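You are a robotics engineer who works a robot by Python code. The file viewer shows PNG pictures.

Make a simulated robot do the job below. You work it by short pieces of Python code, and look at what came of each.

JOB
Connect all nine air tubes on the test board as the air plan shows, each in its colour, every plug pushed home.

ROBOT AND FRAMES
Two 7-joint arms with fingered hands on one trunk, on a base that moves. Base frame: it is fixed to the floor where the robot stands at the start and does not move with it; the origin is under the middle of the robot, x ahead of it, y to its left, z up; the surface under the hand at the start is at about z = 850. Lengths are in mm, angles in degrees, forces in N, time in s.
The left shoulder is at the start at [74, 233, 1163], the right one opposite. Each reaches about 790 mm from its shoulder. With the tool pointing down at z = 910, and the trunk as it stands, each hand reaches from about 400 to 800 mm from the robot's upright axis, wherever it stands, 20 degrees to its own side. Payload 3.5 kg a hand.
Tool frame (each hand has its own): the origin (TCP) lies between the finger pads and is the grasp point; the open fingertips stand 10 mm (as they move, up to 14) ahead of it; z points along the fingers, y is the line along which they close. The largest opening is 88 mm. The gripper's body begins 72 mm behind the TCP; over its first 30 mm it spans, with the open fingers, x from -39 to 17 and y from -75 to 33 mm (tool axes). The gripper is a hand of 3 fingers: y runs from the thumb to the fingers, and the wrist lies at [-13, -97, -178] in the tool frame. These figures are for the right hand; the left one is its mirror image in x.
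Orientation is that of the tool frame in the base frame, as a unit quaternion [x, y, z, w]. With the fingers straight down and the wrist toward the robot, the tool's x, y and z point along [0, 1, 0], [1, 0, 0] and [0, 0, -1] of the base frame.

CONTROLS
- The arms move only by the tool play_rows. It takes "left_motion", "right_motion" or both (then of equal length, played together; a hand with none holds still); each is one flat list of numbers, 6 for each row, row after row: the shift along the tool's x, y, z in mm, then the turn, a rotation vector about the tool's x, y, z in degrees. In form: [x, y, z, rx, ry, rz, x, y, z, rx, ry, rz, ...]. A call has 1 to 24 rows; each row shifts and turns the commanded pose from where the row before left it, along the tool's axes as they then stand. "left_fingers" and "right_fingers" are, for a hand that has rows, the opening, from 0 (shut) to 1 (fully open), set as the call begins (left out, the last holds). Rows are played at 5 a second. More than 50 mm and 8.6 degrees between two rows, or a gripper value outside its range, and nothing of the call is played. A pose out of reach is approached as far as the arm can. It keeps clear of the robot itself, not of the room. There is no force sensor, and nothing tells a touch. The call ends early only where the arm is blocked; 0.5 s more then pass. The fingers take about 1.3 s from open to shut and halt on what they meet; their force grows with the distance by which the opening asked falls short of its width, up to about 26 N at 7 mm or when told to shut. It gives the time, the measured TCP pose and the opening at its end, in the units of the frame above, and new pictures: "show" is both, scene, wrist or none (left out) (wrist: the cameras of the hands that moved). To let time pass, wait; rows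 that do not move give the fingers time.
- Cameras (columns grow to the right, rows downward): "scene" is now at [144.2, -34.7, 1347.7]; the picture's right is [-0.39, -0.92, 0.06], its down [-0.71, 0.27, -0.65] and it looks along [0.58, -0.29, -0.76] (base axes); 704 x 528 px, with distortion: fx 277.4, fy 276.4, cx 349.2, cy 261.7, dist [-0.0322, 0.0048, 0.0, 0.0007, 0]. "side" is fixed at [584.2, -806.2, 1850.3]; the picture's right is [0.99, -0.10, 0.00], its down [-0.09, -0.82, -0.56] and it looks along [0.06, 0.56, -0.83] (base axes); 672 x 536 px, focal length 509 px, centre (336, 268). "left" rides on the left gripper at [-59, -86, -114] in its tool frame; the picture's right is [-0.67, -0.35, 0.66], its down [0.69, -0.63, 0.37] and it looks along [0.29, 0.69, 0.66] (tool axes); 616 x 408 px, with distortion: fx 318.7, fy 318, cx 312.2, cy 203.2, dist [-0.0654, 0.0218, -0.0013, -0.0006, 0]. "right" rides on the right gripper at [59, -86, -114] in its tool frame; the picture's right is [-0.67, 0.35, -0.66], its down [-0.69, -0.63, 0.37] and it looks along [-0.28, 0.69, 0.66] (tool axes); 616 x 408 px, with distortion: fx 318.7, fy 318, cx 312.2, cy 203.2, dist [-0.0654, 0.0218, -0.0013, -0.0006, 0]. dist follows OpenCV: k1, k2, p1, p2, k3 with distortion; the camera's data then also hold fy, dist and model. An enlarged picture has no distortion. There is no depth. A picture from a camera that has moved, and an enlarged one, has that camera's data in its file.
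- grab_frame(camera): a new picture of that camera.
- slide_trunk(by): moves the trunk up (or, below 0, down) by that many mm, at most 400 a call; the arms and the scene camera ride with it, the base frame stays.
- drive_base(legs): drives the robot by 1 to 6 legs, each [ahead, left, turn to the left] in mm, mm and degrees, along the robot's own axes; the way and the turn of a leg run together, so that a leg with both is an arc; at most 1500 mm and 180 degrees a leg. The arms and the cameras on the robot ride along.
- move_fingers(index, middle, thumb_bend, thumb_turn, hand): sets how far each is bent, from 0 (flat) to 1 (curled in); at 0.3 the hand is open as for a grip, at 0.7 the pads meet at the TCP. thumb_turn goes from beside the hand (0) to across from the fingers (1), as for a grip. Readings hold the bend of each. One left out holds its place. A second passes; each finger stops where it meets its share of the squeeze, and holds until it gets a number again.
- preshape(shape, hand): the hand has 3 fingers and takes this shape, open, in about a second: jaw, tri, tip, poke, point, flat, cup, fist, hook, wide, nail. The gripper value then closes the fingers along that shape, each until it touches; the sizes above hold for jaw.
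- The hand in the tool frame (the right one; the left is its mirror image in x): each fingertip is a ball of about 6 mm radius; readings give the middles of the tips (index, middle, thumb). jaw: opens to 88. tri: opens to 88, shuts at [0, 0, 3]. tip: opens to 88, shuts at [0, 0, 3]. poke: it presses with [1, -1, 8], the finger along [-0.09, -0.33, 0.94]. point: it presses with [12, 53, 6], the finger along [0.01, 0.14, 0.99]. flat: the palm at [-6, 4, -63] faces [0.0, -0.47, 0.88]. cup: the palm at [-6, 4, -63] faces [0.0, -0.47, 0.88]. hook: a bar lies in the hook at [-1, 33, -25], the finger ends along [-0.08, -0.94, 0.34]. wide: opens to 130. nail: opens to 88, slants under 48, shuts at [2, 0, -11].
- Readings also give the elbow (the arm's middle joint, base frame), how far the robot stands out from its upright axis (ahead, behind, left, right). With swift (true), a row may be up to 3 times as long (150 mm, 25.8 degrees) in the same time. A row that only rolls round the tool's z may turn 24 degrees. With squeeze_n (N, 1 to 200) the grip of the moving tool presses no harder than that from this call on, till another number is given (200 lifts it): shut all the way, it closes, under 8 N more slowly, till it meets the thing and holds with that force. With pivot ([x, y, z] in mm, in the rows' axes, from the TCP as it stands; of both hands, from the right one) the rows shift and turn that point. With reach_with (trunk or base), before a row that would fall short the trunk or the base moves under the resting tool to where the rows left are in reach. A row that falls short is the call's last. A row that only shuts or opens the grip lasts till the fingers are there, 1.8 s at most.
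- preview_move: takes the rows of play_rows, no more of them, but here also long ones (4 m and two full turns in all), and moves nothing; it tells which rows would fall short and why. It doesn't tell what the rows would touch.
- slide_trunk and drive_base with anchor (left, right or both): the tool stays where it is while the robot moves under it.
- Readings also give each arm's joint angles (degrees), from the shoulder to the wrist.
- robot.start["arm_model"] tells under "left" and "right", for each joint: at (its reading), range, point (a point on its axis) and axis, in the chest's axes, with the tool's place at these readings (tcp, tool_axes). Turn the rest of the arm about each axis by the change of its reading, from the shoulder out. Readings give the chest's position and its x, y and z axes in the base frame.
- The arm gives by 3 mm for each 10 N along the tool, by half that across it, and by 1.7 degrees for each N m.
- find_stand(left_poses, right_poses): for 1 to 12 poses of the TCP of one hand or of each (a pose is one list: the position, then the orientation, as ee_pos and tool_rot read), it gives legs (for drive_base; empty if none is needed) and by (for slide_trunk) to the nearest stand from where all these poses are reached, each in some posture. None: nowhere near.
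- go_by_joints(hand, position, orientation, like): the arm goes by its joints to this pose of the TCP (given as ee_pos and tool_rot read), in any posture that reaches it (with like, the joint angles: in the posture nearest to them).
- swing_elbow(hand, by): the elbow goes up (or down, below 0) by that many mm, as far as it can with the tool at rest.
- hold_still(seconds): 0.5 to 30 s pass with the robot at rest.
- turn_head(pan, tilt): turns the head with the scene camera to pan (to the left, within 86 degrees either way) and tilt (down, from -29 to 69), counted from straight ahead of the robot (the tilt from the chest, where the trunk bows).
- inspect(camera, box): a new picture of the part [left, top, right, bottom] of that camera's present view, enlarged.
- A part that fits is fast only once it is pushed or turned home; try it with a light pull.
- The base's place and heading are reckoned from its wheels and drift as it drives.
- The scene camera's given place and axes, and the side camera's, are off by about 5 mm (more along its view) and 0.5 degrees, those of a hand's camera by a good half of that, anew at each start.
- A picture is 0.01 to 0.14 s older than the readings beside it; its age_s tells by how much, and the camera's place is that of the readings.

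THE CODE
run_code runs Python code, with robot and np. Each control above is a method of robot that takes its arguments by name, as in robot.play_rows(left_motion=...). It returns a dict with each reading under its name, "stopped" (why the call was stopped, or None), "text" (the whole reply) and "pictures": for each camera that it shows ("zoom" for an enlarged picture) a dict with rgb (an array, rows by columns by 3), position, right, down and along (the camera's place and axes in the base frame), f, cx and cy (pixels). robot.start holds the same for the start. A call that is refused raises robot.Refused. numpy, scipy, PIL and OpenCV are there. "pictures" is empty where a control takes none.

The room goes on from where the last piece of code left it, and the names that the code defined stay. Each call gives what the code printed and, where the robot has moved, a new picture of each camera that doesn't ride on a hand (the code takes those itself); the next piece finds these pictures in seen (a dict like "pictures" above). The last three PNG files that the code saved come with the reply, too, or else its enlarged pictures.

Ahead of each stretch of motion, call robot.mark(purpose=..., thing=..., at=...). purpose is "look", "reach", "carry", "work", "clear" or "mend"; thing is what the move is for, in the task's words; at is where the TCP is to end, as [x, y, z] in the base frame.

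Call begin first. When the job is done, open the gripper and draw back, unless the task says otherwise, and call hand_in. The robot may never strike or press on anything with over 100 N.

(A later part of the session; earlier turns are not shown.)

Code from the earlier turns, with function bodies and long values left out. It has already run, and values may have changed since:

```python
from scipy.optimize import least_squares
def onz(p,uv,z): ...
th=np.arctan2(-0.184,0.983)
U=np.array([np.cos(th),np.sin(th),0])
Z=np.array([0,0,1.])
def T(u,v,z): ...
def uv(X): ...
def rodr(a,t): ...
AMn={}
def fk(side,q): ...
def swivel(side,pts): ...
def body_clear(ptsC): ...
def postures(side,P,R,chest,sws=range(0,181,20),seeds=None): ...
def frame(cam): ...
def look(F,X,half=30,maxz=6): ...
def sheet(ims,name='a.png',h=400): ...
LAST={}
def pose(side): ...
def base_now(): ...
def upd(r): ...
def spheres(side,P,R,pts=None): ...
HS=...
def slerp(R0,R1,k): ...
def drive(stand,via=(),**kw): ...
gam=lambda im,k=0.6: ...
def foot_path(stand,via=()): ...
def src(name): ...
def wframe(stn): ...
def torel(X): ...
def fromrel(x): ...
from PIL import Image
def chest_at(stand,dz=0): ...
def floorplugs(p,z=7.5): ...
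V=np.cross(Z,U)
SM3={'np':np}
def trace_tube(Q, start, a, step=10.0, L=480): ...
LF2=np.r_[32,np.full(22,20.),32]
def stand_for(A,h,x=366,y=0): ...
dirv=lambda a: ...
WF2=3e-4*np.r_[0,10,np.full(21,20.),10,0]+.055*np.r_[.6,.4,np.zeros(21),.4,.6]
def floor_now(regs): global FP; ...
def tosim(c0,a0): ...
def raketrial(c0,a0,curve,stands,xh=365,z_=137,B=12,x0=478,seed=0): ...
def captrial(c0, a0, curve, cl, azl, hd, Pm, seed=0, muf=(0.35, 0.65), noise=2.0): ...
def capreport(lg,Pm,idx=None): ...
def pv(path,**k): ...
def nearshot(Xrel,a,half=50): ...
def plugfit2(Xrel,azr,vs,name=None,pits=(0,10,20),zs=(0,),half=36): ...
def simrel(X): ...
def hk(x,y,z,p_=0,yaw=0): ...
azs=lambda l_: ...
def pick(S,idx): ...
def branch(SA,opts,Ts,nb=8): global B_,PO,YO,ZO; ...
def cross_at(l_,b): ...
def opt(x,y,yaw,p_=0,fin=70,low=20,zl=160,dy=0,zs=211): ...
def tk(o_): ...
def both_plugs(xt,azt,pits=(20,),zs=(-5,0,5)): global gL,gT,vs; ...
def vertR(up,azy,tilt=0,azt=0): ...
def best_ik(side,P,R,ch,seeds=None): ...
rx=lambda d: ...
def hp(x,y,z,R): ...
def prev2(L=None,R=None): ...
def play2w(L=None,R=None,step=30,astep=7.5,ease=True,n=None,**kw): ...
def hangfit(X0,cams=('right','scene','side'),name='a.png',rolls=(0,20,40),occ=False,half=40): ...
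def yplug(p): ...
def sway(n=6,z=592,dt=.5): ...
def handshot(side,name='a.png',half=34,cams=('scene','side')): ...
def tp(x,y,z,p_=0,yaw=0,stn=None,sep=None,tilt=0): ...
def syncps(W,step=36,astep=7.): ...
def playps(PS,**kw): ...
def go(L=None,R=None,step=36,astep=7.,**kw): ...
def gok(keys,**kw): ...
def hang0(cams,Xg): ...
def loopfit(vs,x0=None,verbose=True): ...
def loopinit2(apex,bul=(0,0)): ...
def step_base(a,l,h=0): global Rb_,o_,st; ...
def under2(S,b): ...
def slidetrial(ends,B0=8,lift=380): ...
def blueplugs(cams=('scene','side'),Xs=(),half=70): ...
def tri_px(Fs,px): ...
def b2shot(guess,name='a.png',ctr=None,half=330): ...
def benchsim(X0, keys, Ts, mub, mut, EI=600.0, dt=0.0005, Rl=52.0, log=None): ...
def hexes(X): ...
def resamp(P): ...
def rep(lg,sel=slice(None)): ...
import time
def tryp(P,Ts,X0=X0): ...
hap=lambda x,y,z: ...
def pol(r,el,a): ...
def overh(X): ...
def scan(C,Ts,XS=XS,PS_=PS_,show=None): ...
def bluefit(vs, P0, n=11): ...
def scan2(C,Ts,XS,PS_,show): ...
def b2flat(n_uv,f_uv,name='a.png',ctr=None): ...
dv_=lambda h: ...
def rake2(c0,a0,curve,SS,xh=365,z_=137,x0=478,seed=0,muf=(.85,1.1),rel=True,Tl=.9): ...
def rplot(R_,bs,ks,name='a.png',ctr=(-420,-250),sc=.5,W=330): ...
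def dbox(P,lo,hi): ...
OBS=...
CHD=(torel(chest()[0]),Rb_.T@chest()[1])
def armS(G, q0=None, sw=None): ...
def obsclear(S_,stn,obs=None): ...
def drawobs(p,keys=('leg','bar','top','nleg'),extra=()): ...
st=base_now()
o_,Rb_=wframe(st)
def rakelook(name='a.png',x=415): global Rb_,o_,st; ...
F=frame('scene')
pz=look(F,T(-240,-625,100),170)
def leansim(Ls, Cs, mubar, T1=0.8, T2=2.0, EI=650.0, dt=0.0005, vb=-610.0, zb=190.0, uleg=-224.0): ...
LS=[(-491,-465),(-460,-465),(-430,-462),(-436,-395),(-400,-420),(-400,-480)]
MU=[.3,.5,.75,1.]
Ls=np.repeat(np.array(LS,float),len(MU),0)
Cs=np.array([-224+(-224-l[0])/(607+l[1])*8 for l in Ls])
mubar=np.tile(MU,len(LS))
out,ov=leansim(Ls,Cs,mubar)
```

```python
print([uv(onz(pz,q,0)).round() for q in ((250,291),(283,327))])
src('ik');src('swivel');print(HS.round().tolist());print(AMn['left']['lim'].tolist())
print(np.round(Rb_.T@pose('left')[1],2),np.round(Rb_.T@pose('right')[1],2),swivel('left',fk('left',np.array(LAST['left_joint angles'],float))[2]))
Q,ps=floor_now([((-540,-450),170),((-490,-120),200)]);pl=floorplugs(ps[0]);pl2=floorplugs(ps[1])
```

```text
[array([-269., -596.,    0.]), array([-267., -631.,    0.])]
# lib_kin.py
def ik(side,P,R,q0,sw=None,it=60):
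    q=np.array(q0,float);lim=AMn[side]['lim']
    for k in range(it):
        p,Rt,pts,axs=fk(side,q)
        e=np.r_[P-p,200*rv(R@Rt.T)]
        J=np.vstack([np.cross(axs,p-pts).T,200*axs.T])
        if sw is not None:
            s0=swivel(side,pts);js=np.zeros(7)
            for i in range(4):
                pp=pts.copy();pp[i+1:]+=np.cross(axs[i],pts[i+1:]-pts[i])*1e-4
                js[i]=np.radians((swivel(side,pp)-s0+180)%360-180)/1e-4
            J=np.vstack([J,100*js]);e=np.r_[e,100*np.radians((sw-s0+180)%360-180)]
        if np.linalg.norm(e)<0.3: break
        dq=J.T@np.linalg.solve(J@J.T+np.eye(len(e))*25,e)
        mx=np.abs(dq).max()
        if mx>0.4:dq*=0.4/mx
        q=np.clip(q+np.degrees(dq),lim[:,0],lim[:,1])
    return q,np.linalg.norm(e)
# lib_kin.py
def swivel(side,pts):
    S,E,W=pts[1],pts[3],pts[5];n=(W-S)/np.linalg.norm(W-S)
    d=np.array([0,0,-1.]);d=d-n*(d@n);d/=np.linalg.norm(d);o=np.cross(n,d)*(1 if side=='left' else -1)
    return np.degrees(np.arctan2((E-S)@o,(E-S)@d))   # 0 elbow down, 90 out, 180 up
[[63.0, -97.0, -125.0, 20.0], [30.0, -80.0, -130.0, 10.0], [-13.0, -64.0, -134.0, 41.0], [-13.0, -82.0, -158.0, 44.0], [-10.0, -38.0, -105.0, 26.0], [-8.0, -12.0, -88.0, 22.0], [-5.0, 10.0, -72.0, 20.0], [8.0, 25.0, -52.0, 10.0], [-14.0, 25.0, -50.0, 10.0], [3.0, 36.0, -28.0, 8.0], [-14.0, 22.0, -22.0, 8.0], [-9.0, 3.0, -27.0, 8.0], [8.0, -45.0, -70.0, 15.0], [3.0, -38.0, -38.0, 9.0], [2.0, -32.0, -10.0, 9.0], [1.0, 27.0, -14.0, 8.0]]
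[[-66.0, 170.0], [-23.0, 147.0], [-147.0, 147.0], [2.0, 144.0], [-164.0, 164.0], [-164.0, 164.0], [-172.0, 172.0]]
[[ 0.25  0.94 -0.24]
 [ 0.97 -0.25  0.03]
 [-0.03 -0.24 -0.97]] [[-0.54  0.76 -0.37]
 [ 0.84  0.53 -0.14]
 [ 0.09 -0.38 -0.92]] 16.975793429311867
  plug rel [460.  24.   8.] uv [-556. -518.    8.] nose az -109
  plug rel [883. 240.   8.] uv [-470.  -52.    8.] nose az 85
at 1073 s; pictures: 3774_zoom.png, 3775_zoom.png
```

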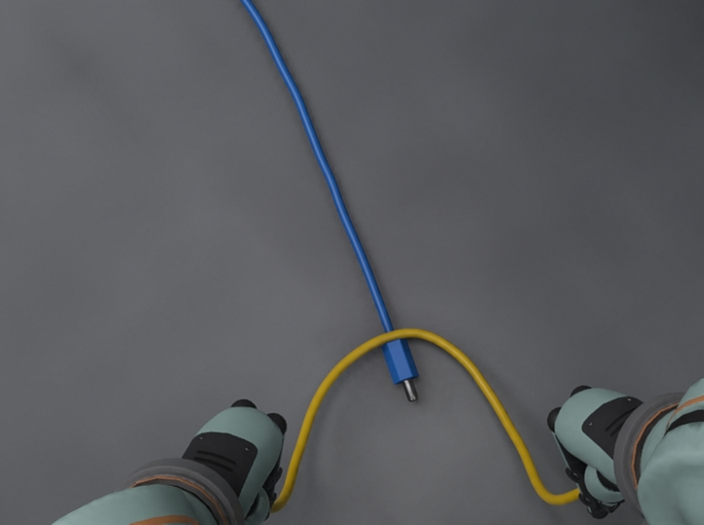

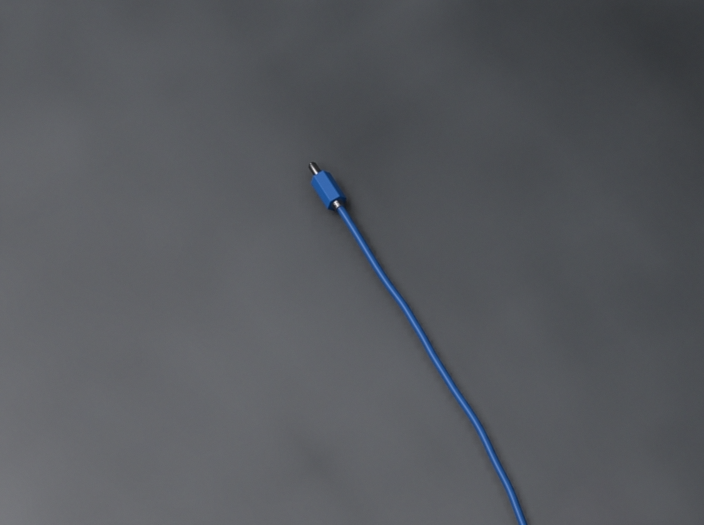

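```python
OBS['leg']=((-268,-632,0),(-231,-595,820));OBS['bar']=((-231,-628,160),(340,-598,190));OBS['nleg']=((-271,-880,0),(-233,-843,860));OBS['top']=((-300,-666,815),(385,727,850));OBS['ntop']=((-308,-2000,850),(400,-791,892))
cB1=np.array([-556.,-518.]);aB1=dirv(-109);TB1=trace_tube(Q,cB1,aB1);print(TB1[::8].round().tolist())
B1pts=np.vstack([cB1+aB1*29,TB1[::3]])
def stn_uv(S_,stn):
    c,s=np.cos(np.radians(stn[2])),np.sin(np.radians(stn[2]));return np.c_[stn[0]+c*S_[:,0]-s*S_[:,1],stn[1]+s*S_[:,0]+c*S_[:,1],S_[:,2]]
def fclear(stn,pts,hx=232,hy=235,r=60):
    l=np.abs((pts-stn[:2])@rodr(Z,np.radians(stn[2]))[:2,:2])-[hx-r,hy-r];return np.linalg.norm(np.maximum(l,0),axis=1)+np.minimum(l.max(1),0)-r
CHS=np.vstack([[[*(CHD[0]+CHD[1]@np.array([55.,y,z])),80] for y in (-70,0,70) for z in (20,-60)],[[*(CHD[0]+CHD[1]@np.array([30.,0,210])),110]],[[168,241,863,70],[172,-238,863,70]]])
def arm_uv(side,stn,q):
    p,Rt,pts,_=fk(side,q);P=CHD[0]+CHD[1]@p;R=CHD[1]@Rt;S_=np.vstack([spheres(side,P,R,pts@CHD[1].T+CHD[0]),CHS]);Rh=rodr(Z,np.radians(stn[2]))
    return stn_uv(P[None],stn)[0],Rh@R,np.c_[stn_uv(S_,stn),S_[:,3]],pts
def place_opt(Pt,L_,tilt=35,side='left',n=14,b1=True,seed=0,xaz=None):
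    r=np.random.default_rng(seed);lim=AMn[side]['lim'];d=np.array([-231,-592])-L_;d/=np.linalg.norm(d);fl=np.array([L_+d*k for k in (-29,0,50,100,150,200)]+[(-268,-632),(-268,-595),(-271,-880),(-271,-843)]);fl=np.vstack([fl,B1pts]) if b1 else fl;res_=[]
    def f(x):
        stn,q=x[:3],x[3:];P,R,S_,pts=arm_uv(side,stn,q);o=[(P-Pt)*.5,[max(0,np.degrees(np.arccos(-R[2,2]))-tilt)*3],np.maximum(0,20-fclear(stn,fl))*2,np.maximum(0,8-np.minimum(q-lim[:,0],lim[:,1]-q)),[max(0,18-q[3])*2],[max(0,-body_clear(pts))]]
        for k,mg in (('leg',25),('bar',6),('top',25),('ntop',25),('nleg',25)): o.append([max(0,mg-(dbox(S_[:,:3],*OBS[k])-S_[:,3]).min())*2])
        if xaz is not None: a=(np.degrees(np.arctan2(R[1,0],R[0,0]))-xaz[0]+180)%360-180;o.append([max(0,abs(a)-xaz[1])])
        return np.concatenate(o)
    for i in range(n):
        x0=np.r_[r.uniform(-720,-620),r.uniform(-900,-780),r.uniform(-15,35),r.uniform(30,70),r.uniform(0,30),r.uniform(-80,30),r.uniform(30,60),r.uniform(-100,100),r.uniform(-70,70),r.uniform(-120,120)]
        s=least_squares(f,x0,x_scale=np.r_[30,30,np.full(8,5.)],max_nfev=60,diff_step=1e-4);res_.append((s.cost,s.x))
    res_.sort(key=lambda t:t[0])
    for c,x in res_[:3]:
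        P,R,S_,pts=arm_uv(side,x[:3],x[3:]);print('  cost %.0f'%c,'stand',x[:3].round(),'q',x[3:].round().astype(int).tolist(),'P',P.round(),'x az %.0f'%np.degrees(np.arctan2(R[1,0],R[0,0])),'z',R[:,2].round(2),'leg %d'%(dbox(S_[:,:3],*OBS['leg'])-S_[:,3]).min(),'foot %d'%fclear(x[:3],fl).min(),'sw %.0f'%swivel(side,pts))
    return res_
t0=time.time()
for Pt in ((-125,-662,195),(-165,-652,215)):
    for b1 in (True,False): print(Pt,'B1 in place' if b1 else 'no B1');rs=place_opt(np.array(Pt,float),np.array([-437.,-450.]),b1=b1,n=8)
print(time.time()-t0)
```

```text
[[-556.0, -518.0], [-532.0, -442.0], [-511.0, -364.0], [-493.0, -287.0], [-484.0, -207.0], [-477.0, -127.0], [-468.0, -48.0]]
(-125, -662, 195) B1 in place
  cost 0 stand [-664. -998.  -11.] q [39, 20, -3, 42, -10, -55, 78] P [-125. -662.  195.] x az 118 z [-0.3   0.26 -0.92] leg 58 foot 131 sw 25
  cost 0 stand [ -720. -1013.    -8.] q [44, 20, 2, 25, 80, 9, -101] P [-125. -662.  195.] x az 67 z [ 0.17  0.52 -0.84] leg 28 foot 196 sw 20
  cost 0 stand [-614. -854.   -3.] q [37, 7, -38, 36, 96, 65, -22] P [-125. -662.  195.] x az 152 z [ 0.56 -0.1  -0.82] leg 25 foot 75 sw 39
(-125, -662, 195) no B1
  cost 0 stand [-614. -855.   -3.] q [37, 7, -38, 36, 96, 66, -21] P [-125. -662.  195.] x az 152 z [ 0.56 -0.1  -0.82] leg 25 foot 109 sw 39
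  cost 0 stand [-664. -998.  -11.] q [39, 20, -3, 42, -10, -55, 78] P [-125. -662.  195.] x az 118 z [-0.3   0.26 -0.92] leg 58 foot 131 sw 25
  cost 0 stand [-621. -752.   -6.] q [52, 29, -66, 45, 83, -15, 20] P [-125. -662.  195.] x az 87 z [-0.37 -0.37 -0.85] leg 25 foot 58 sw 81
(-165, -652, 215) B1 in place
  cost 0 stand [ -772. -1034.    -4.] q [47, 20, 2, 25, 79, 13, -101] P [-165. -653.  215.] x az 75 z [ 0.18  0.55 -0.82] leg 24 foot 255 sw 20
  cost 0 stand [ -640. -1055.    18.] q [48, 17, -30, 44, 3, -33, -2] P [-165. -653.  215.] x az 53 z [-0.03  0.57 -0.82] leg 24 foot 173 sw 42
  cost 321 stand [-739. -817.    1.] q [45, 10, -51, 37, 83, 51, -44] P [-187. -692.  232.] x az 99 z [ 0.49 -0.11 -0.87] leg 21 foot 33 sw 54
(-165, -652, 215) no B1
  cost 0 stand [ -772. -1034.    -4.] q [47, 20, 2, 25, 79, 13, -101] P [-165. -653.  215.] x az 75 z [ 0.18  0.55 -0.82] leg 24 foot 255 sw 20
  cost 0 stand [ -640. -1055.    18.] q [48, 17, -30, 44, 3, -33, -2] P [-165. -653.  215.] x az 53 z [-0.03  0.57 -0.82] leg 24 foot 173 sw 42
  cost 231 stand [-673. -676.   -1.] q [51, 3, -9, 41, 30, -54, 54] P [-154. -616.  221.] x az 117 z [-0.41 -0.45 -0.79] leg 22 foot 19 sw 15
21.600101232528687
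at 1073 s; pictures: none, as the robot has not moved
```

```python
LEG0=OBS['leg'];OBS['leg']=((-268,-2000,0),(-231,-595,700))
def place_opt(Pt,L_,tilt=35,side='left',n=14,b1=True,seed=0,xaz=None,zaz=None,mleg=22):
    r=np.random.default_rng(seed);lim=AMn[side]['lim'];d=np.array([-231,-592])-L_;d/=np.linalg.norm(d);fl=np.array([L_+d*k for k in (-29,0,50,100,150,200)]+[(-268,-632),(-268,-595),(-271,-880),(-271,-843)]);fl=np.vstack([fl,B1pts]) if b1 else fl;res_=[]
    def f(x):
        stn,q=x[:3],x[3:];P,R,S_,pts=arm_uv(side,stn,q);o=[(P-Pt)*.5,[max(0,np.degrees(np.arccos(-R[2,2]))-tilt)*3],np.maximum(0,20-fclear(stn,fl))*2,np.maximum(0,8-np.minimum(q-lim[:,0],lim[:,1]-q)),[max(0,18-q[3])*2],[max(0,-body_clear(pts))]]
        for k,mg in (('leg',mleg),('bar',6),('top',25),('ntop',25),('nleg',25)): o.append([max(0,mg-(dbox(S_[:,:3],*OBS[k])-S_[:,3]).min())*2])
        if xaz is not None: a=(np.degrees(np.arctan2(R[1,0],R[0,0]))-xaz[0]+180)%360-180;o.append([max(0,abs(a)-xaz[1])])
        return np.concatenate(o)
    for i in range(n):
        x0=np.r_[r.uniform(-700,-620),r.uniform(-740,-640),r.uniform(-10,10),r.uniform(45,55),r.uniform(5,25),r.uniform(-60,0),r.uniform(35,50),r.uniform(-100,100),r.uniform(-60,60),r.uniform(-120,120)]
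        if b1: x0[:2]=(-640,-800) if i%2 else (-820,-650)
        s=least_squares(f,x0,x_scale=np.r_[30,30,np.full(8,5.)],max_nfev=80,diff_step=1e-4);res_.append((s.cost,s.x))
    res_.sort(key=lambda t:t[0])
    for c,x in res_[:3]:
        P,R,S_,pts=arm_uv(side,x[:3],x[3:]);print('  cost %.0f'%c,'stand',x[:3].round(),'q',x[3:].round().astype(int).tolist(),'P',P.round(),'x az %.0f'%np.degrees(np.arctan2(R[1,0],R[0,0])),'z',R[:,2].round(2),'leg %d'%(dbox(S_[:,:3],*OBS['leg'])-S_[:,3]).min(),'foot %d'%fclear(x[:3],fl).min(),'sw %.0f'%swivel(side,pts))
    return res_
RS={}
for Pt in ((-125,-662,200),(-160,-650,225),(-160,-670,280)):
    for b1 in (True,False): print(Pt,'B1 in place' if b1 else 'no B1');RS[Pt,b1]=place_opt(np.array(Pt,float),np.array([-437.,-450.]),b1=b1,n=10,tilt=40)
```

```text
(-125, -662, 200) B1 in place
  cost 0 stand [-597. -799.   -3.] q [46, 30, -51, 51, 107, -36, -105] P [-125. -661.  200.] x az -9 z [ 0.22  0.01 -0.98] leg 21 foot 19 sw 68
  cost 1 stand [-624. -794.  -10.] q [42, 36, -52, 52, 83, -20, 36] P [-125. -661.  201.] x az 110 z [-0.36 -0.54 -0.77] leg 21 foot 19 sw 74
  cost 7 stand [-626. -793.  -14.] q [33, 33, -31, 54, 80, -30, 28] P [-125. -656.  204.] x az 108 z [-0.39 -0.52 -0.76] leg 21 foot 19 sw 56
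(-125, -662, 200) no B1
  cost 0 stand [-653. -671.  -14.] q [46, 18, -31, 42, 88, -38, -102] P [-125. -662.  200.] x az -13 z [ 0.28 -0.01 -0.96] leg 22 foot 20 sw 44
  cost 0 stand [-636. -702.  -13.] q [48, 20, -34, 42, 63, -44, 43] P [-125. -662.  200.] x az 101 z [-0.53 -0.37 -0.77] leg 22 foot 36 sw 48
  cost 0 stand [-664. -635.  -25.] q [37, 27, -38, 52, 34, -14, 79] P [-125. -662.  200.] x az 110 z [-0.25 -0.59 -0.77] leg 21 foot 20 sw 56
(-160, -650, 225) B1 in place
  cost 0 stand [-622. -795.   -8.] q [46, 43, -79, 54, 15, 39, -4] P [-159. -649.  225.] x az 16 z [ 0.21 -0.29 -0.93] leg 21 foot 19 sw 102
  cost 235 stand [-824. -733.  -15.] q [55, 27, -19, 28, 72, -39, 50] P [-167. -614.  242.] x az 134 z [-0.21 -0.63 -0.75] leg 19 foot 18 sw 41
  cost 650 stand [-687. -791.   -5.] q [43, 43, -66, 60, 80, 10, -15] P [-187. -587.  217.] x az 65 z [-0.01 -0.2  -0.98] leg 16 foot 19 sw 89
(-160, -650, 225) no B1
  cost 0 stand [-693. -692.  -10.] q [54, 30, -59, 47, 92, -23, 25] P [-160. -650.  225.] x az 95 z [-0.43 -0.47 -0.77] leg 22 foot 55 sw 75
  cost 0 stand [-686. -659.   -7.] q [48, 14, -28, 42, 92, -41, -94] P [-160. -650.  225.] x az 4 z [ 0.16 -0.1  -0.98] leg 22 foot 20 sw 38
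  cost 0 stand [-630. -710.    5.] q [54, 10, -42, 42, 60, -48, 40] P [-160. -650.  225.] x az 99 z [-0.51 -0.39 -0.77] leg 21 foot 19 sw 48
(-160, -670, 280) B1 in place
  cost 0 stand [-626. -795.   -6.] q [49, 48, -79, 64, 8, 44, -8] P [-160. -669.  280.] x az 9 z [ 0.27 -0.44 -0.86] leg 21 foot 19 sw 102
  cost 157 stand [-835. -520.  -23.] q [65, 13, -5, 30, 44, -46, 60] P [-158. -641.  296.] x az 118 z [-0.33 -0.57 -0.75] leg 19 foot 19 sw 20
  cost 402 stand [-841. -589.  -17.] q [53, 14, 3, 31, 126, -35, -72] P [-161. -621.  304.] x az 61 z [ 0.06 -0.65 -0.76] leg 18 foot 18 sw 14
(-160, -670, 280) no B1
  cost 0 stand [-694. -654.   -8.] q [56, 18, -38, 53, 67, -56, 40] P [-160. -670.  280.] x az 85 z [-0.56 -0.3  -0.77] leg 22 foot 20 sw 49
  cost 40 stand [-661. -669.   14.] q [54, 0, -30, 38, 99, -43, -88] P [-162. -653.  284.] x az 24 z [ 0.11 -0.33 -0.94] leg 20 foot 19 sw 32
  cost 136 stand [-711. -617.    0.] q [54, 0, -18, 48, 34, -54, 67] P [-154. -641.  286.] x az 120 z [-0.31 -0.59 -0.75] leg 19 foot 19 sw 21
at 1073 s; pictures: none, as the robot has not moved
```

```python
def place_max(Pt,L_,x0,tilt=25,xaz=(-20,30),fix_st=False,mleg=45,swt=None):
    lim=AMn['left']['lim'];d=np.array([-231,-592])-L_;d/=np.linalg.norm(d);fl=np.vstack([[L_+d*k for k in (-29,0,50,100,150,200)]+[(-268,-632),(-268,-595),(-271,-880),(-271,-843)],B1pts]);x0=np.array(x0,float)
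    def f(x):
        stn,q=(x0[:3] if fix_st else x[:3]),x[3:];P,R,S_,pts=arm_uv('left',stn,q);a=(np.degrees(np.arctan2(R[1,0],R[0,0]))-xaz[0]+180)%360-180
        o=[(P-Pt)*2,[max(0,np.degrees(np.arccos(-R[2,2]))-tilt)*3,max(0,abs(a)-xaz[1])*2],np.maximum(0,20-fclear(stn,fl))*4,np.maximum(0,8-np.minimum(q-lim[:,0],lim[:,1]-q)),[max(0,22-q[3])*2,max(0,-body_clear(pts))],(x-x0)*.02]
        if swt is not None: o.append([(swivel('left',pts)-swt)*.3])
        for k,mg,w in (('leg',mleg,.6),('bar',6,3),('top',28,3),('ntop',28,3),('nleg',25,2)): o.append(np.maximum(0,mg-(dbox(S_[:,:3],*OBS[k])-S_[:,3]))*w)
        return np.concatenate(o)
    x=least_squares(f,x0,x_scale=np.r_[30,30,np.full(8,5.)],max_nfev=100,diff_step=1e-4).x
    if fix_st: x[:3]=x0[:3]
    P,R,S_,pts=arm_uv('left',x[:3],x[3:]);dl=dbox(S_[:,:3],*OBS['leg'])-S_[:,3]
    print('  stand',x[:3].round(),'q',x[3:].round().astype(int).tolist(),'P',P.round(),'x az %.0f'%np.degrees(np.arctan2(R[1,0],R[0,0])),'z',R[:,2].round(2),'leg %d(%d)'%(dl.min(),dl.argmin()),'top %d'%min((dbox(S_[:,:3],*OBS[k])-S_[:,3]).min() for k in ('top','ntop')),'foot %d'%fclear(x[:3],fl).min(),'sw %.0f'%swivel('left',pts));return x
xa=np.r_[-600,-799,-3,46,30,-51,51,107,-36,-105];xb=np.r_[-622,-795,-8,46,43,-79,54,15,39,-4]
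for Pt in ((-125,-662,200),(-145,-640,212),(-110,-650,205)):
    print(Pt)
    for x0 in (xa,xb):
        for tl in (20,35): x=place_max(np.array(Pt,float),np.array([-470.,-460.]),x0,tilt=tl)
```

```text
(-125, -662, 200)
  stand [-600. -799.   -2.] q [50, 29, -61, 38, 156, -43, -143] P [-125. -661.  201.] x az -5 z [ 0.28 -0.2  -0.94] leg 37(19) top 27 foot 19 sw 78
  stand [-600. -799.   -3.] q [47, 28, -56, 36, 156, -47, -162] P [-125. -661.  201.] x az -17 z [ 0.44 -0.27 -0.86] leg 38(19) top 27 foot 19 sw 75
  stand [-600. -800.   -1.] q [52, 29, -68, 37, -37, 42, 12] P [-125. -661.  201.] x az -5 z [ 0.28 -0.2  -0.94] leg 37(19) top 27 foot 19 sw 85
  stand [-600. -799.   -2.] q [51, 28, -67, 35, -35, 45, -9] P [-125. -661.  201.] x az -16 z [ 0.43 -0.27 -0.86] leg 38(19) top 27 foot 19 sw 84
(-145, -640, 212)
  stand [-601. -800.   -1.] q [45, 29, -46, 45, 124, -49, -106] P [-145. -640.  212.] x az 1 z [ 0.06 -0.13 -0.99] leg 48(0) top 29 foot 19 sw 64
  stand [-601. -800.   -1.] q [45, 29, -46, 45, 124, -49, -106] P [-145. -640.  212.] x az 1 z [ 0.06 -0.13 -0.99] leg 48(0) top 29 foot 19 sw 64
  stand [-625. -795.   -6.] q [52, 38, -83, 43, 4, 42, 0] P [-145. -640.  212.] x az 8 z [ 0.23 -0.24 -0.94] leg 39(2) top 27 foot 19 sw 105
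  stand [-628. -795.   -7.] q [52, 38, -83, 42, 1, 43, 3] P [-145. -640.  212.] x az 8 z [ 0.21 -0.24 -0.95] leg 42(2) top 27 foot 19 sw 105
(-110, -650, 205)
  stand [-600. -799.   -3.] q [46, 28, -45, 38, 143, -45, -131] P [-110. -650.  205.] x az 4 z [ 0.24 -0.18 -0.95] leg 42(19) top 27 foot 19 sw 65
  stand [-600. -798.   -5.] q [41, 26, -35, 37, 144, -49, -139] P [-110. -650.  205.] x az 5 z [ 0.31 -0.23 -0.92] leg 42(19) top 27 foot 19 sw 55
  stand [-602. -801.    1.] q [60, 27, -91, 32, -1, 41, 2] P [-110. -650.  205.] x az 4 z [ 0.29 -0.18 -0.94] leg 43(19) top 27 foot 19 sw 107
  stand [-613. -798.   -4.] q [53, 32, -80, 36, 3, 41, -15] P [-110. -650.  205.] x az 2 z [ 0.43 -0.2  -0.88] leg 43(18) top 27 foot 19 sw 99
at 1073 s; pictures: none, as the robot has not moved
```

```python
robot.mark(purpose='clear',thing='blue air tube on the floor',at=[float(v) for v in fromrel([460,100,270])])
gok([tp(435,5,178,10),tp(462,5,270,4)],step=22)
pl=rakelook(x=450)
Q,ps=floor_now([((-540,-450),170),((-490,-120),200)]);cB1=uv(pl[0][0])[:2];aB1=np.array([pl[0][1]@U,pl[0][1]@V]);aB1/=np.linalg.norm(aB1);TB1=trace_tube(Q,cB1,aB1);B1pts=np.vstack([cB1+aB1*29,TB1[::3]]);FP=B1pts.copy()
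print(TB1[::8].round().tolist(),foot_path((-950,-560,0),via=[(-920,-790,28)]))
```

```text
left 12 rows t 1075.8 tcp rel [462.9 104.9 273.3] miss [0.5 0.5 0.3] 0.2 deg grip 0.0 q [ 24  12 -27  86   4 -52  40] elbow [158. 287. 563.]
right 12 rows t 1075.8 tcp rel [461.4 -96.3 272.8] miss [ 0.4 -2.  -0.1] 0.3 deg grip 0.2 q [ 37  24 -41  84  30 -61  33] elbow [ 231. -319.  578.]
  plug rel [461.  24.   8.] uv [-556. -518.    8.] nose az -108
[[-556.0, -518.0], [-532.0, -442.0], [-511.0, -365.0], [-493.0, -287.0], [-484.0, -207.0], [-477.0, -128.0], [-469.0, -48.0]] [193, 151]
at 1076 s; pictures: scene, side, a.png
```

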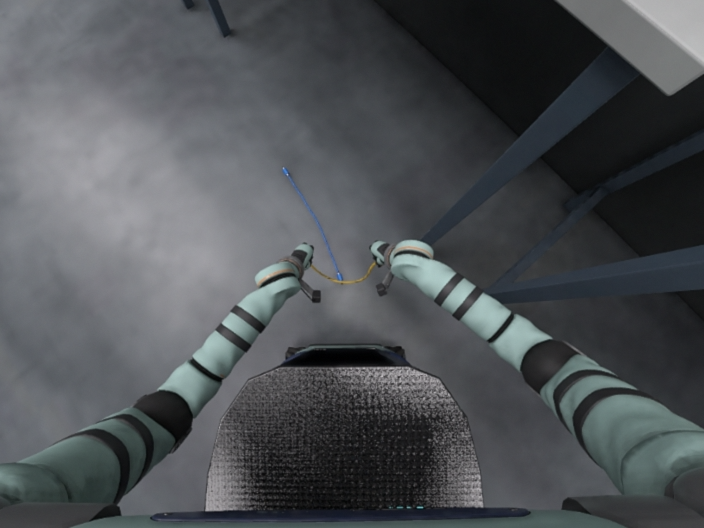

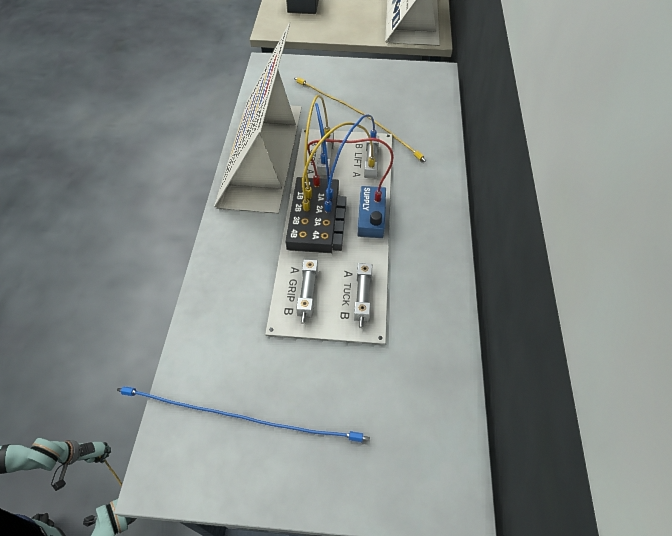

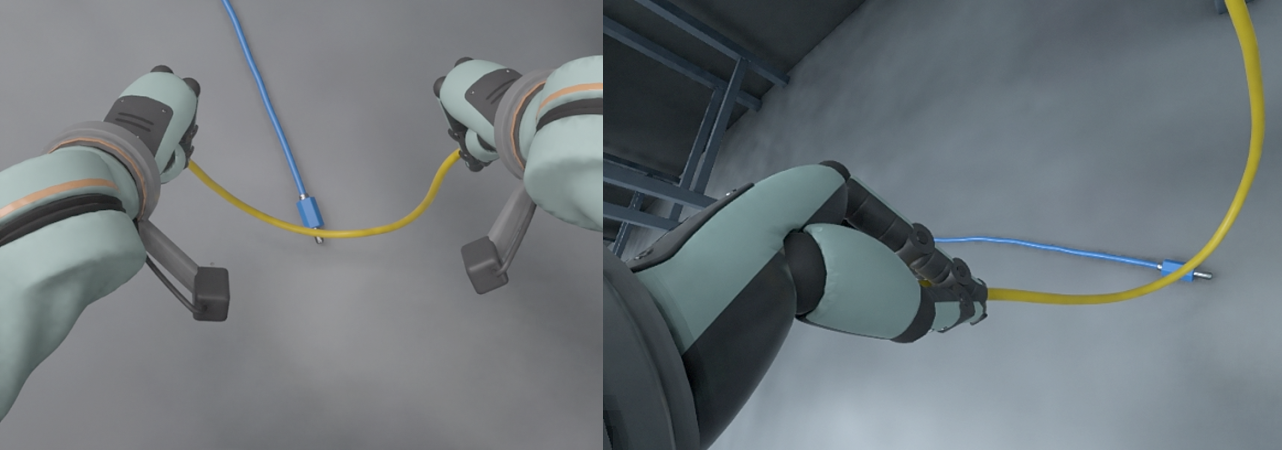

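```python
robot.mark(purpose='reach',thing='blue air tube on the bench',at=[float(v) for v in T(-480,-455,680)])
drive((-950,-560,0),via=[(-920,-790,28)]);st=base_now();o_,Rb_=wframe(st)
r=upd(robot.slide_trunk(by=400));print(LAST['trunk travel left (down, up)'],torel(pose('left')[0]).round(),torel(pose('right')[0]).round(),LAST['left_joint angles'],LAST['right_joint angles'])
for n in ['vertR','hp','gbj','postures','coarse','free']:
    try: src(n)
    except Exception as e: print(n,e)
```

```text
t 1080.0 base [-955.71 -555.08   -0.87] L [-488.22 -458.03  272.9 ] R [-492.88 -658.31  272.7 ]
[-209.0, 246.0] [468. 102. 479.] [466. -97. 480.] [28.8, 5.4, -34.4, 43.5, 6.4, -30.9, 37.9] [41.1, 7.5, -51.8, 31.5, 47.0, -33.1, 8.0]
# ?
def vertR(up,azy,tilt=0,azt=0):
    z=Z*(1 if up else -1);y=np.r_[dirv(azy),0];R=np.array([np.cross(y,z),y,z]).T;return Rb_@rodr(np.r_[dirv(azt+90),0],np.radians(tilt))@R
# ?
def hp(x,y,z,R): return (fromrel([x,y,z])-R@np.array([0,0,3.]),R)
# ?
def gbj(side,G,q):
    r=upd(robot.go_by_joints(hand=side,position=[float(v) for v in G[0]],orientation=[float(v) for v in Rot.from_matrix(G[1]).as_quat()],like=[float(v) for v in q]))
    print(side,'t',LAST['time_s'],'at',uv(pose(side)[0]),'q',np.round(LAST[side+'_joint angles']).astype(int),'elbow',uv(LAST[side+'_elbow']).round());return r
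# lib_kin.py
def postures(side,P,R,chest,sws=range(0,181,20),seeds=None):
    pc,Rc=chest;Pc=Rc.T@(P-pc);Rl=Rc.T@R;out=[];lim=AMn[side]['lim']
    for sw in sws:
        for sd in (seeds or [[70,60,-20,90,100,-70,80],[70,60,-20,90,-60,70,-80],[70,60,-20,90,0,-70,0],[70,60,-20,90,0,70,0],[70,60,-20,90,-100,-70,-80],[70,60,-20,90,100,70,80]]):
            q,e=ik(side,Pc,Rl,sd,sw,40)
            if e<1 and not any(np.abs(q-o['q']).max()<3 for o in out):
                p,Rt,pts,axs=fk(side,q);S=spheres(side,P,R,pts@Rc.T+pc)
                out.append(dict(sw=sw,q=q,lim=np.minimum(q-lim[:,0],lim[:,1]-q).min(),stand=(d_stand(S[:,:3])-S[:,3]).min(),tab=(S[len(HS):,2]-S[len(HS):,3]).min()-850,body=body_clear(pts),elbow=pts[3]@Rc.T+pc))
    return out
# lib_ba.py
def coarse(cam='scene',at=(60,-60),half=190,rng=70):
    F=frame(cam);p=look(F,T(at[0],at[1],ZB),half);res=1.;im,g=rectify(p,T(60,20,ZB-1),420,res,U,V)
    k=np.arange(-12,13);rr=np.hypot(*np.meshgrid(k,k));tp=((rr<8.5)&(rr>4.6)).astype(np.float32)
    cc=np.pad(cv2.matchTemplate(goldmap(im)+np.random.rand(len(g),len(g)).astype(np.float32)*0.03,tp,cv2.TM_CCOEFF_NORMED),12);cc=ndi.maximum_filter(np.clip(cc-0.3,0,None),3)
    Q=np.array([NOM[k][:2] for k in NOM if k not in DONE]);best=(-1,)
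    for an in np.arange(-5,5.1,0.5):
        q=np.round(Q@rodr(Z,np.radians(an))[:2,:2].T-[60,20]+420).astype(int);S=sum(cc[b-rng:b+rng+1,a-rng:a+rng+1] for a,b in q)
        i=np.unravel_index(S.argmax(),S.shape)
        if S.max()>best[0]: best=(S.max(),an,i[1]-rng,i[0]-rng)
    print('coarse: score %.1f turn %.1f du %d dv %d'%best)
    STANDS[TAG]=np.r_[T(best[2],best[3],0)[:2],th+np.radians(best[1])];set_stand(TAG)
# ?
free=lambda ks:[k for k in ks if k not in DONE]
at 1083 s; pictures: scene, side
```

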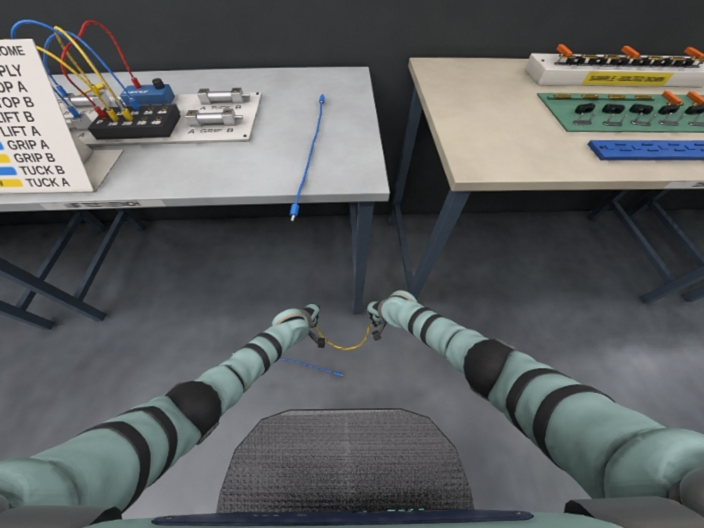

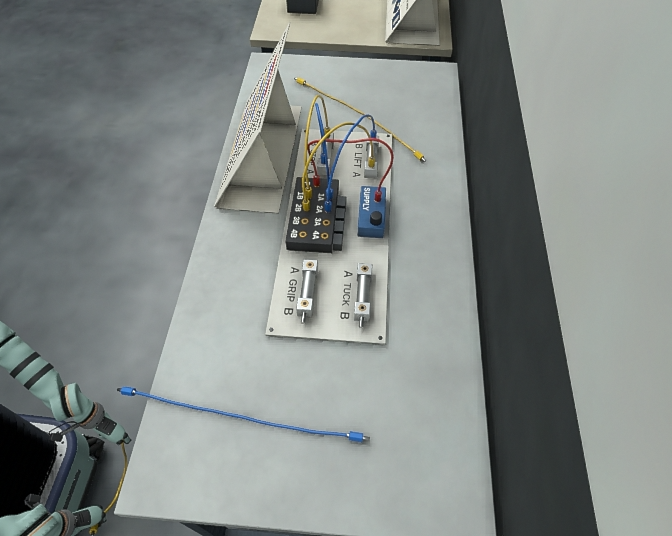

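```python
def place_path(stn,W,q0s,xazs,tilts,mleg=45,verbose=True):
    lim=AMn['left']['lim'];stn=np.array(stn,float);n=len(W);W=np.array(W,float)
    def one(q,k):
        P,R,S_,pts=arm_uv('left',stn,q);a=(np.degrees(np.arctan2(R[1,0],R[0,0]))-xazs[k][0]+180)%360-180;S_=S_[:32]
        o=[(P-W[k])*2,[max(0,np.degrees(np.arccos(-R[2,2]))-tilts[k])*3,max(0,abs(a)-xazs[k][1])*2],np.maximum(0,12-np.minimum(q-lim[:,0],lim[:,1]-q)),[max(0,24-q[3])*2,max(0,15-body_clear(pts))]]
        for kk,mg,w in (('leg',mleg,.6),('bar',6,3),('top',35,2)): o.append(np.maximum(0,mg-(dbox(S_[:,:3],*OBS[kk])-S_[:,3]))*w)
        return np.concatenate(o)
    Qs=[None]*n;q=np.array(q0s,float)
    for k in range(n-1,-1,-1):
        qp=q.copy();q=least_squares(lambda x:np.r_[one(x,k),(x-qp)*(.03 if k==n-1 else .12)],q,max_nfev=80,diff_step=1e-4).x;Qs[k]=q
    if verbose:
        for k,q in enumerate(Qs):
            P,R,S_,pts=arm_uv('left',stn,q);S_=S_[:32];mid=min((lambda s:(dbox(s[:32,:3],*OBS['leg'])-s[:32,3]).min())(arm_uv('left',stn,q+(Qs[k-1]-q)*f)[2]) for f in (.25,.5,.75)) if k else 0
            print(k,q.round().astype(int).tolist(),P.round(),'xaz %.0f'%np.degrees(np.arctan2(R[1,0],R[0,0])),'z',R[:,2].round(2),'leg %d mid %d'%((dbox(S_[:,:3],*OBS['leg'])-S_[:,3]).min(),mid),'bar %d top %d body %d sw %.0f'%((dbox(S_[:,:3],*OBS['bar'])-S_[:,3]).min(),(dbox(S_[:,:3],*OBS['top'])-S_[:,3]).min(),body_clear(pts),swivel('left',pts)))
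    return Qs
PST=(-606,-799,-3)
W=[(-450,-440,560),(-450,-440,490),(-370,-470,440),(-270,-480,365),(-175,-505,285),(-140,-570,240),(-145,-638,215)]
XA=[(40,60),(40,60),(30,50),(20,35),(10,25),(0,20),(-12,12)];TL=[12,12,15,18,20,24,26]
print('positive branch');QP=place_path(PST,W,[52,35,-80,42,-5,43,0],XA,TL)
print('negative branch');QN=place_path(PST,W,[45,29,-46,45,124,-49,-106],XA,TL)
ch=chest_at((-850,-560,0),-15)
for azy in (90,):
  for tl in (0,):
    G=(T(-320,-452,824),rodr(Z,th)@np.array([np.cross(np.r_[dirv(azy),0],-Z),np.r_[dirv(azy),0],-Z]).T);ps=postures('left',G[0],G[1],ch,range(20,121,20),[[50,30,-30,90,a_,b_,c_] for a_ in (-100,0,100) for b_ in (-70,70) for c_ in (-120,0,120)])
    for p in ps: print(p['sw'],p['q'].round().astype(int).tolist(),'lim %.0f body %.0f'%(p['lim'],p['body']))
```

```text
positive branch
0 [-57, 63, 32, 129, -88, 84, 30] [-450. -440.  560.] xaz -20 z [-0.11 -0.18 -0.98] leg 195 mid 0 bar 458 top 88 body 279 sw 92
1 [-45, 106, -10, 120, -31, 40, 7] [-450. -440.  489.] xaz -20 z [-0.15 -0.16 -0.98] leg 192 mid 179 bar 401 top 34 body 289 sw 140
2 [3, 93, -43, 112, -44, 48, 23] [-370. -470.  440.] xaz -16 z [-0.09 -0.24 -0.97] leg 132 mid 156 bar 316 top 34 body 305 sw 119
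3 [26, 77, -56, 87, -42, 56, 22] [-270. -480.  365.] xaz -7 z [-0.02 -0.31 -0.95] leg 82 mid 95 bar 215 top 34 body 315 sw 106
4 [38, 57, -59, 58, -34, 59, 16] [-175. -505.  285.] xaz 5 z [ 0.13 -0.32 -0.94] leg 74 mid 71 bar 129 top 34 body 274 sw 96
5 [44, 43, -61, 44, -31, 56, 5] [-140. -570.  240.] xaz 5 z [ 0.27 -0.31 -0.91] leg 61 mid 62 bar 63 top 34 body 237 sw 88
6 [46, 34, -62, 40, -32, 50, 1] [-145. -638.  215.] xaz 0 z [ 0.31 -0.31 -0.9 ] leg 44 mid 48 bar 15 top 34 body 210 sw 83
negative branch
0 [-55, 63, 32, 130, 139, -86, -96] [-450. -440.  560.] xaz -20 z [-0.15 -0.15 -0.98] leg 195 mid 0 bar 458 top 83 body 275 sw 90
1 [-47, 86, 7, 122, 135, -56, -110] [-450. -440.  490.] xaz -20 z [-0.19 -0.09 -0.98] leg 192 mid 193 bar 399 top 85 body 279 sw 113
2 [4, 90, -36, 113, 141, -55, -103] [-370. -470.  440.] xaz -20 z [-0.24 -0.11 -0.97] leg 123 mid 140 bar 310 top 34 body 296 sw 110
3 [26, 70, -44, 85, 146, -73, -95] [-270. -480.  365.] xaz -15 z [-0.25 -0.19 -0.95] leg 78 mid 92 bar 212 top 42 body 305 sw 92
4 [38, 53, -44, 64, 133, -67, -102] [-175. -505.  285.] xaz -12 z [-0.03 -0.1  -0.99] leg 66 mid 65 bar 122 top 35 body 268 sw 79
5 [43, 41, -44, 52, 127, -57, -104] [-140. -570.  240.] xaz -4 z [ 0.04 -0.1  -0.99] leg 69 mid 63 bar 58 top 34 body 234 sw 70
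6 [45, 31, -45, 46, 125, -50, -106] [-145. -638.  215.] xaz -2 z [ 0.04 -0.12 -0.99] leg 52 mid 66 bar 21 top 34 body 207 sw 66
100 [87, 25, -85, 72, 122, -138, -152] lim 20 body 209
100 [87, 25, -85, 72, -163, 138, -78] lim 1 body 209
120 [98, 24, -103, 71, 126, -118, -163] lim 9 body 200
120 [98, 24, -103, 71, -134, 118, -62] lim 30 body 200
at 1083 s; pictures: none, as the robot has not moved
```

```python
Rth=rodr(Z,th)
def Rdown(azy,tx=0,ty=0):
    y=np.r_[dirv(azy),0];R=np.array([np.cross(y,-Z),y,-Z]).T;return Rth@R@rodr(np.array([1.,0,0]),np.radians(tx))@rodr(np.array([0,1.,0]),np.radians(ty))
SEEDS=[[50,30,-30,90,a_,b_,c_] for a_ in (-100,0,100) for b_ in (-70,70) for c_ in (-120,0,120)]
for stn in ((-690,-850,30),(-650,-890,42)):
    ch=chest_at(stn,-15);print(stn,'foot',fclear(np.array(stn,float),np.vstack([B1pts,[(-271,-880),(-271,-843),(-268,-632)]])).min().round())
    for tx in (0,15,-15):
        G=(T(-316,-452,830),Rdown(88,tx));ps=postures('left',G[0],G[1],ch,range(40,121,40),SEEDS);print(' tx',tx,'z',(Rth.T@G[1][:,2]).round(2))
        for p in ps: print('   ',p['sw'],p['q'].round().astype(int).tolist(),'lim %.0f body %.0f'%(p['lim'],p['body']))
```

```text
(-690, -850, 30) foot 32.0
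 tx 0 z [ 0.  0. -1.]
    80 [69, 38, -65, 97, 161, 145, -115] lim 3 body 224
    120 [99, 40, -105, 97, -146, 104, -71] lim 18 body 223
 tx 15 z [-0.01 -0.26 -0.97]
    80 [69, 43, -62, 95, 97, -126, 164] lim 8 body 242
    120 [100, 46, -105, 96, 103, -87, 157] lim 15 body 236
    120 [100, 46, -105, 96, -128, 87, -73] lim 36 body 236
 tx -15 z [ 0.01  0.26 -0.97]
    120 [97, 33, -106, 96, 101, -124, -169] lim 3 body 212
(-650, -890, 42) foot 64.0
 tx 0 z [ 0.  0. -1.]
    40 [51, 13, -35, 90, 60, -151, 146] lim 13 body 161
    40 [51, 13, -35, 91, 115, 151, -159] lim 13 body 161
    80 [72, 31, -67, 91, 85, -134, 163] lim 9 body 217
    120 [99, 33, -104, 92, 94, -99, 163] lim 9 body 213
    120 [99, 33, -104, 92, -147, 99, -78] lim 17 body 213
 tx 15 z [-0.01 -0.26 -0.97]
    40 [54, 16, -31, 87, 76, -149, 145] lim 15 body 178
    40 [54, 16, -31, 87, 135, 149, -156] lim 15 body 178
    80 [73, 35, -64, 88, 92, -120, 150] lim 22 body 232
    120 [100, 38, -104, 88, 102, -85, 146] lim 26 body 225
    120 [100, 38, -104, 88, -127, 85, -83] lim 37 body 225
 tx -15 z [ 0.01  0.26 -0.97]
    40 [48, 10, -41, 91, 40, -149, 143] lim 15 body 143
    40 [48, 10, -41, 91, 98, 149, -158] lim 14 body 143
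    80 [70, 26, -71, 92, 138, 150, -127] lim 14 body 203
at 1083 s; pictures: none, as the robot has not moved
```

```python
RL0=pose('left')[1];GRp=hp(200,-510,830,vertR(False,-25))
WL=[hp(450,40,560,RL0),hp(430,-70,600,RL0)];WR=[hp(440,-170,660,slerp(pose('right')[1],vertR(False,25),.6)),hp(410,-260,830,vertR(False,25))]
robot.mark(purpose='clear',thing='yellow air tube, its left end',at=[float(v) for v in WL[-1][0]])
r=go(WL,WR,step=36)
if r is not None:
    r=go([hp(435,-20,660,RL0),hp(450,60,760,RL0)],[pose('right'),hp(380,-310,830,vertR(False,15))],step=22,left_fingers=.55)
    handshot('right','a.png',half=45)
```

```text
left 15 rows t 1087.3 tcp rel [427.5 -69.9 605.3] miss [-2.7  0.4  2.3] 0.1 deg grip 0.0 q [ 31  -2 -50  69  10 -71  68] elbow [187. 192. 851.]
right 15 rows t 1087.3 tcp rel [ 406.5 -259.6  834.6] miss [-3.4  0.8  1.6] 0.4 deg grip 0.2 q [ 12  67 -18 133  66 -73  48] elbow [ 116. -508.  999.]
left 13 rows t 1091.0 tcp rel [449.3  60.6 764.2] miss [-0.9  0.8  1.2] 0.1 deg grip 48.4 q [  28   16  -35  112   41 -106   66] elbow [191. 295. 853.]
right 13 rows t 1091.0 tcp rel [ 380.  -309.7  833. ] miss [0.1 0.3 0. ] 0.2 deg grip 0.2 q [ -3  72  -6 136  62 -68  54] elbow [  66. -524. 1029.]
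at 1093 s; pictures: scene, side, a.png
```

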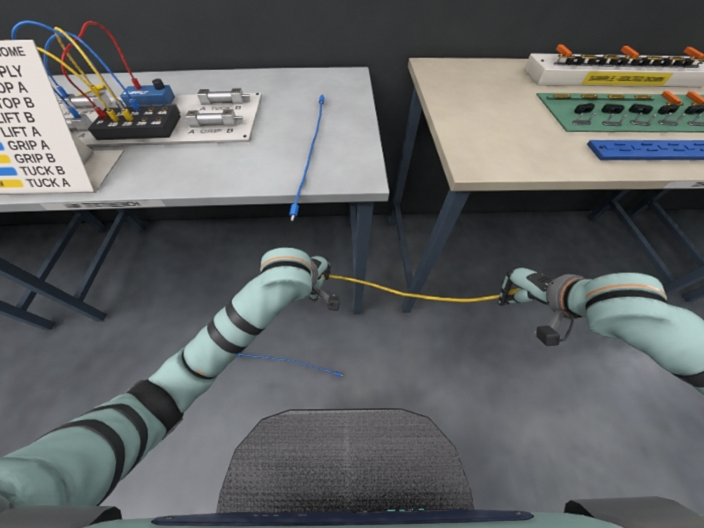

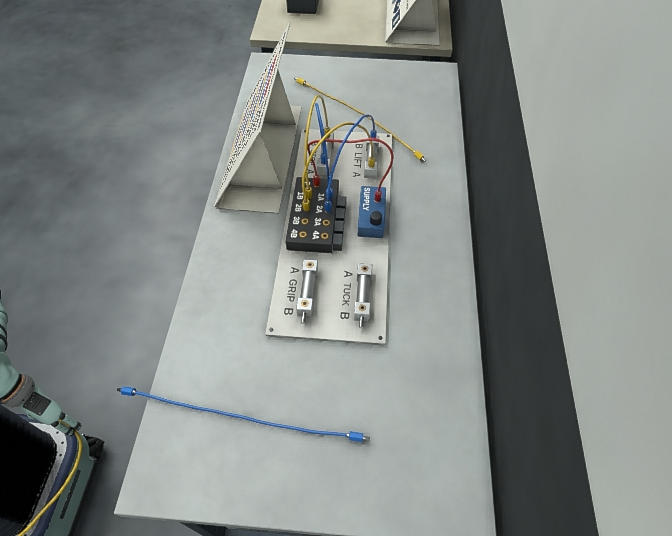

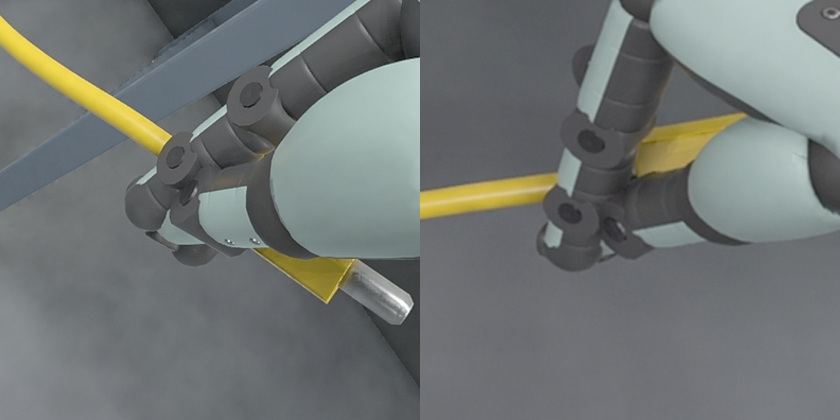

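```python
handshot('left','a.png',half=60);print(LAST['left_fingertips'],LAST['left_bend'])
```

```text
[[-8.1, 30.3, 2.2], [7.3, 30.7, 2.0], [0.1, -30.4, 1.9]] [0.48, 0.47, 0.49, 0.99]
at 1097 s; pictures: a.png
```

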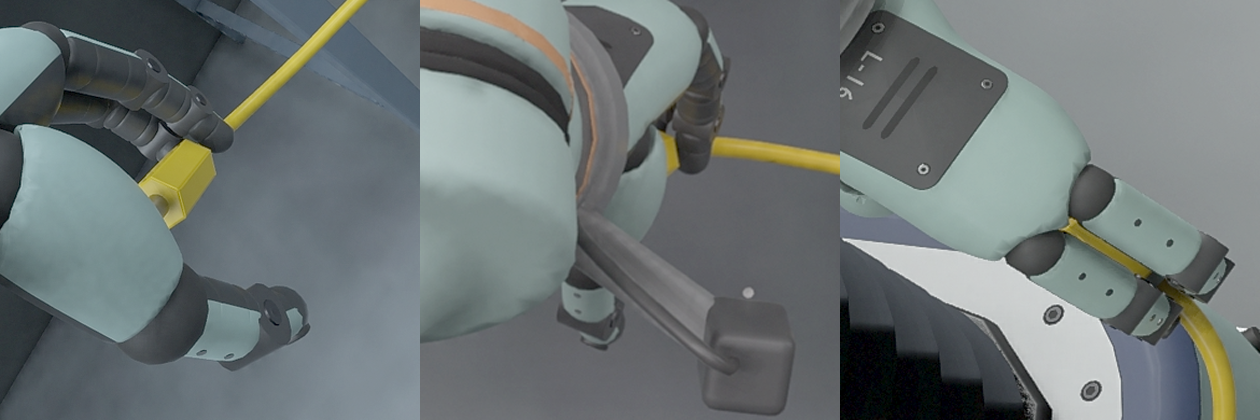

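```python
r=upd(robot.move_fingers(index=0.05,hand='left'));print(LAST['left_fingertips'],LAST['left_bend'])
handshot('left','a.png',half=70)
```

```text
[[-7.9, 36.5, 4.1], [7.0, 35.6, 4.4], [0.1, -30.4, 1.9]] [0.42, 0.43, 0.48, 0.99]
at 1103 s; pictures: scene, side, a.png
```

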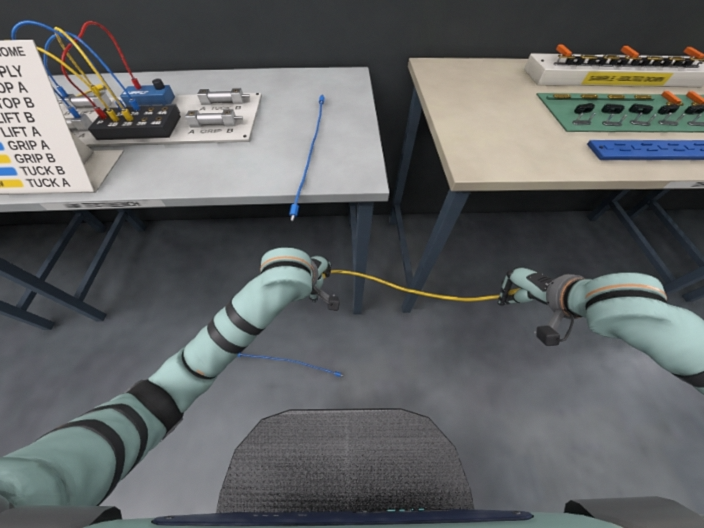

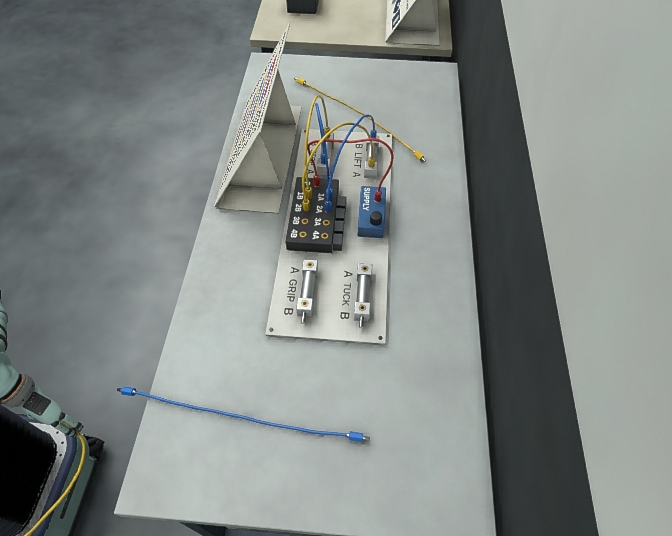

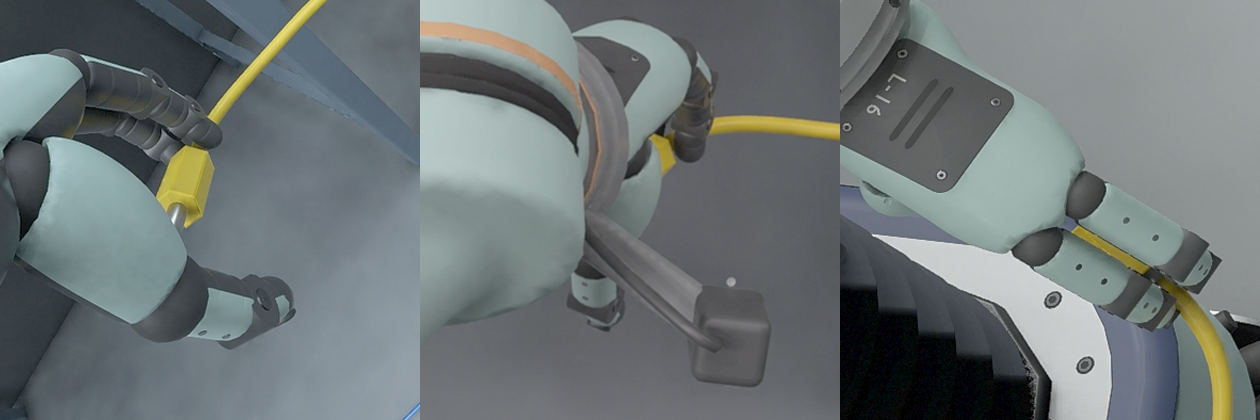

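```python
r=upd(robot.preshape(shape='flat',hand='left'));print(LAST['left_fingertips'],LAST['left_bend'])
handshot('left','a.png',half=90)
```

```text
[[-10.1, 76.3, -15.2], [10.4, 83.8, -11.7], [-37.9, 44.7, -37.6]] [0.06, 0.05, 0.35, 0.18]
at 1109 s; pictures: scene, side, a.png
```

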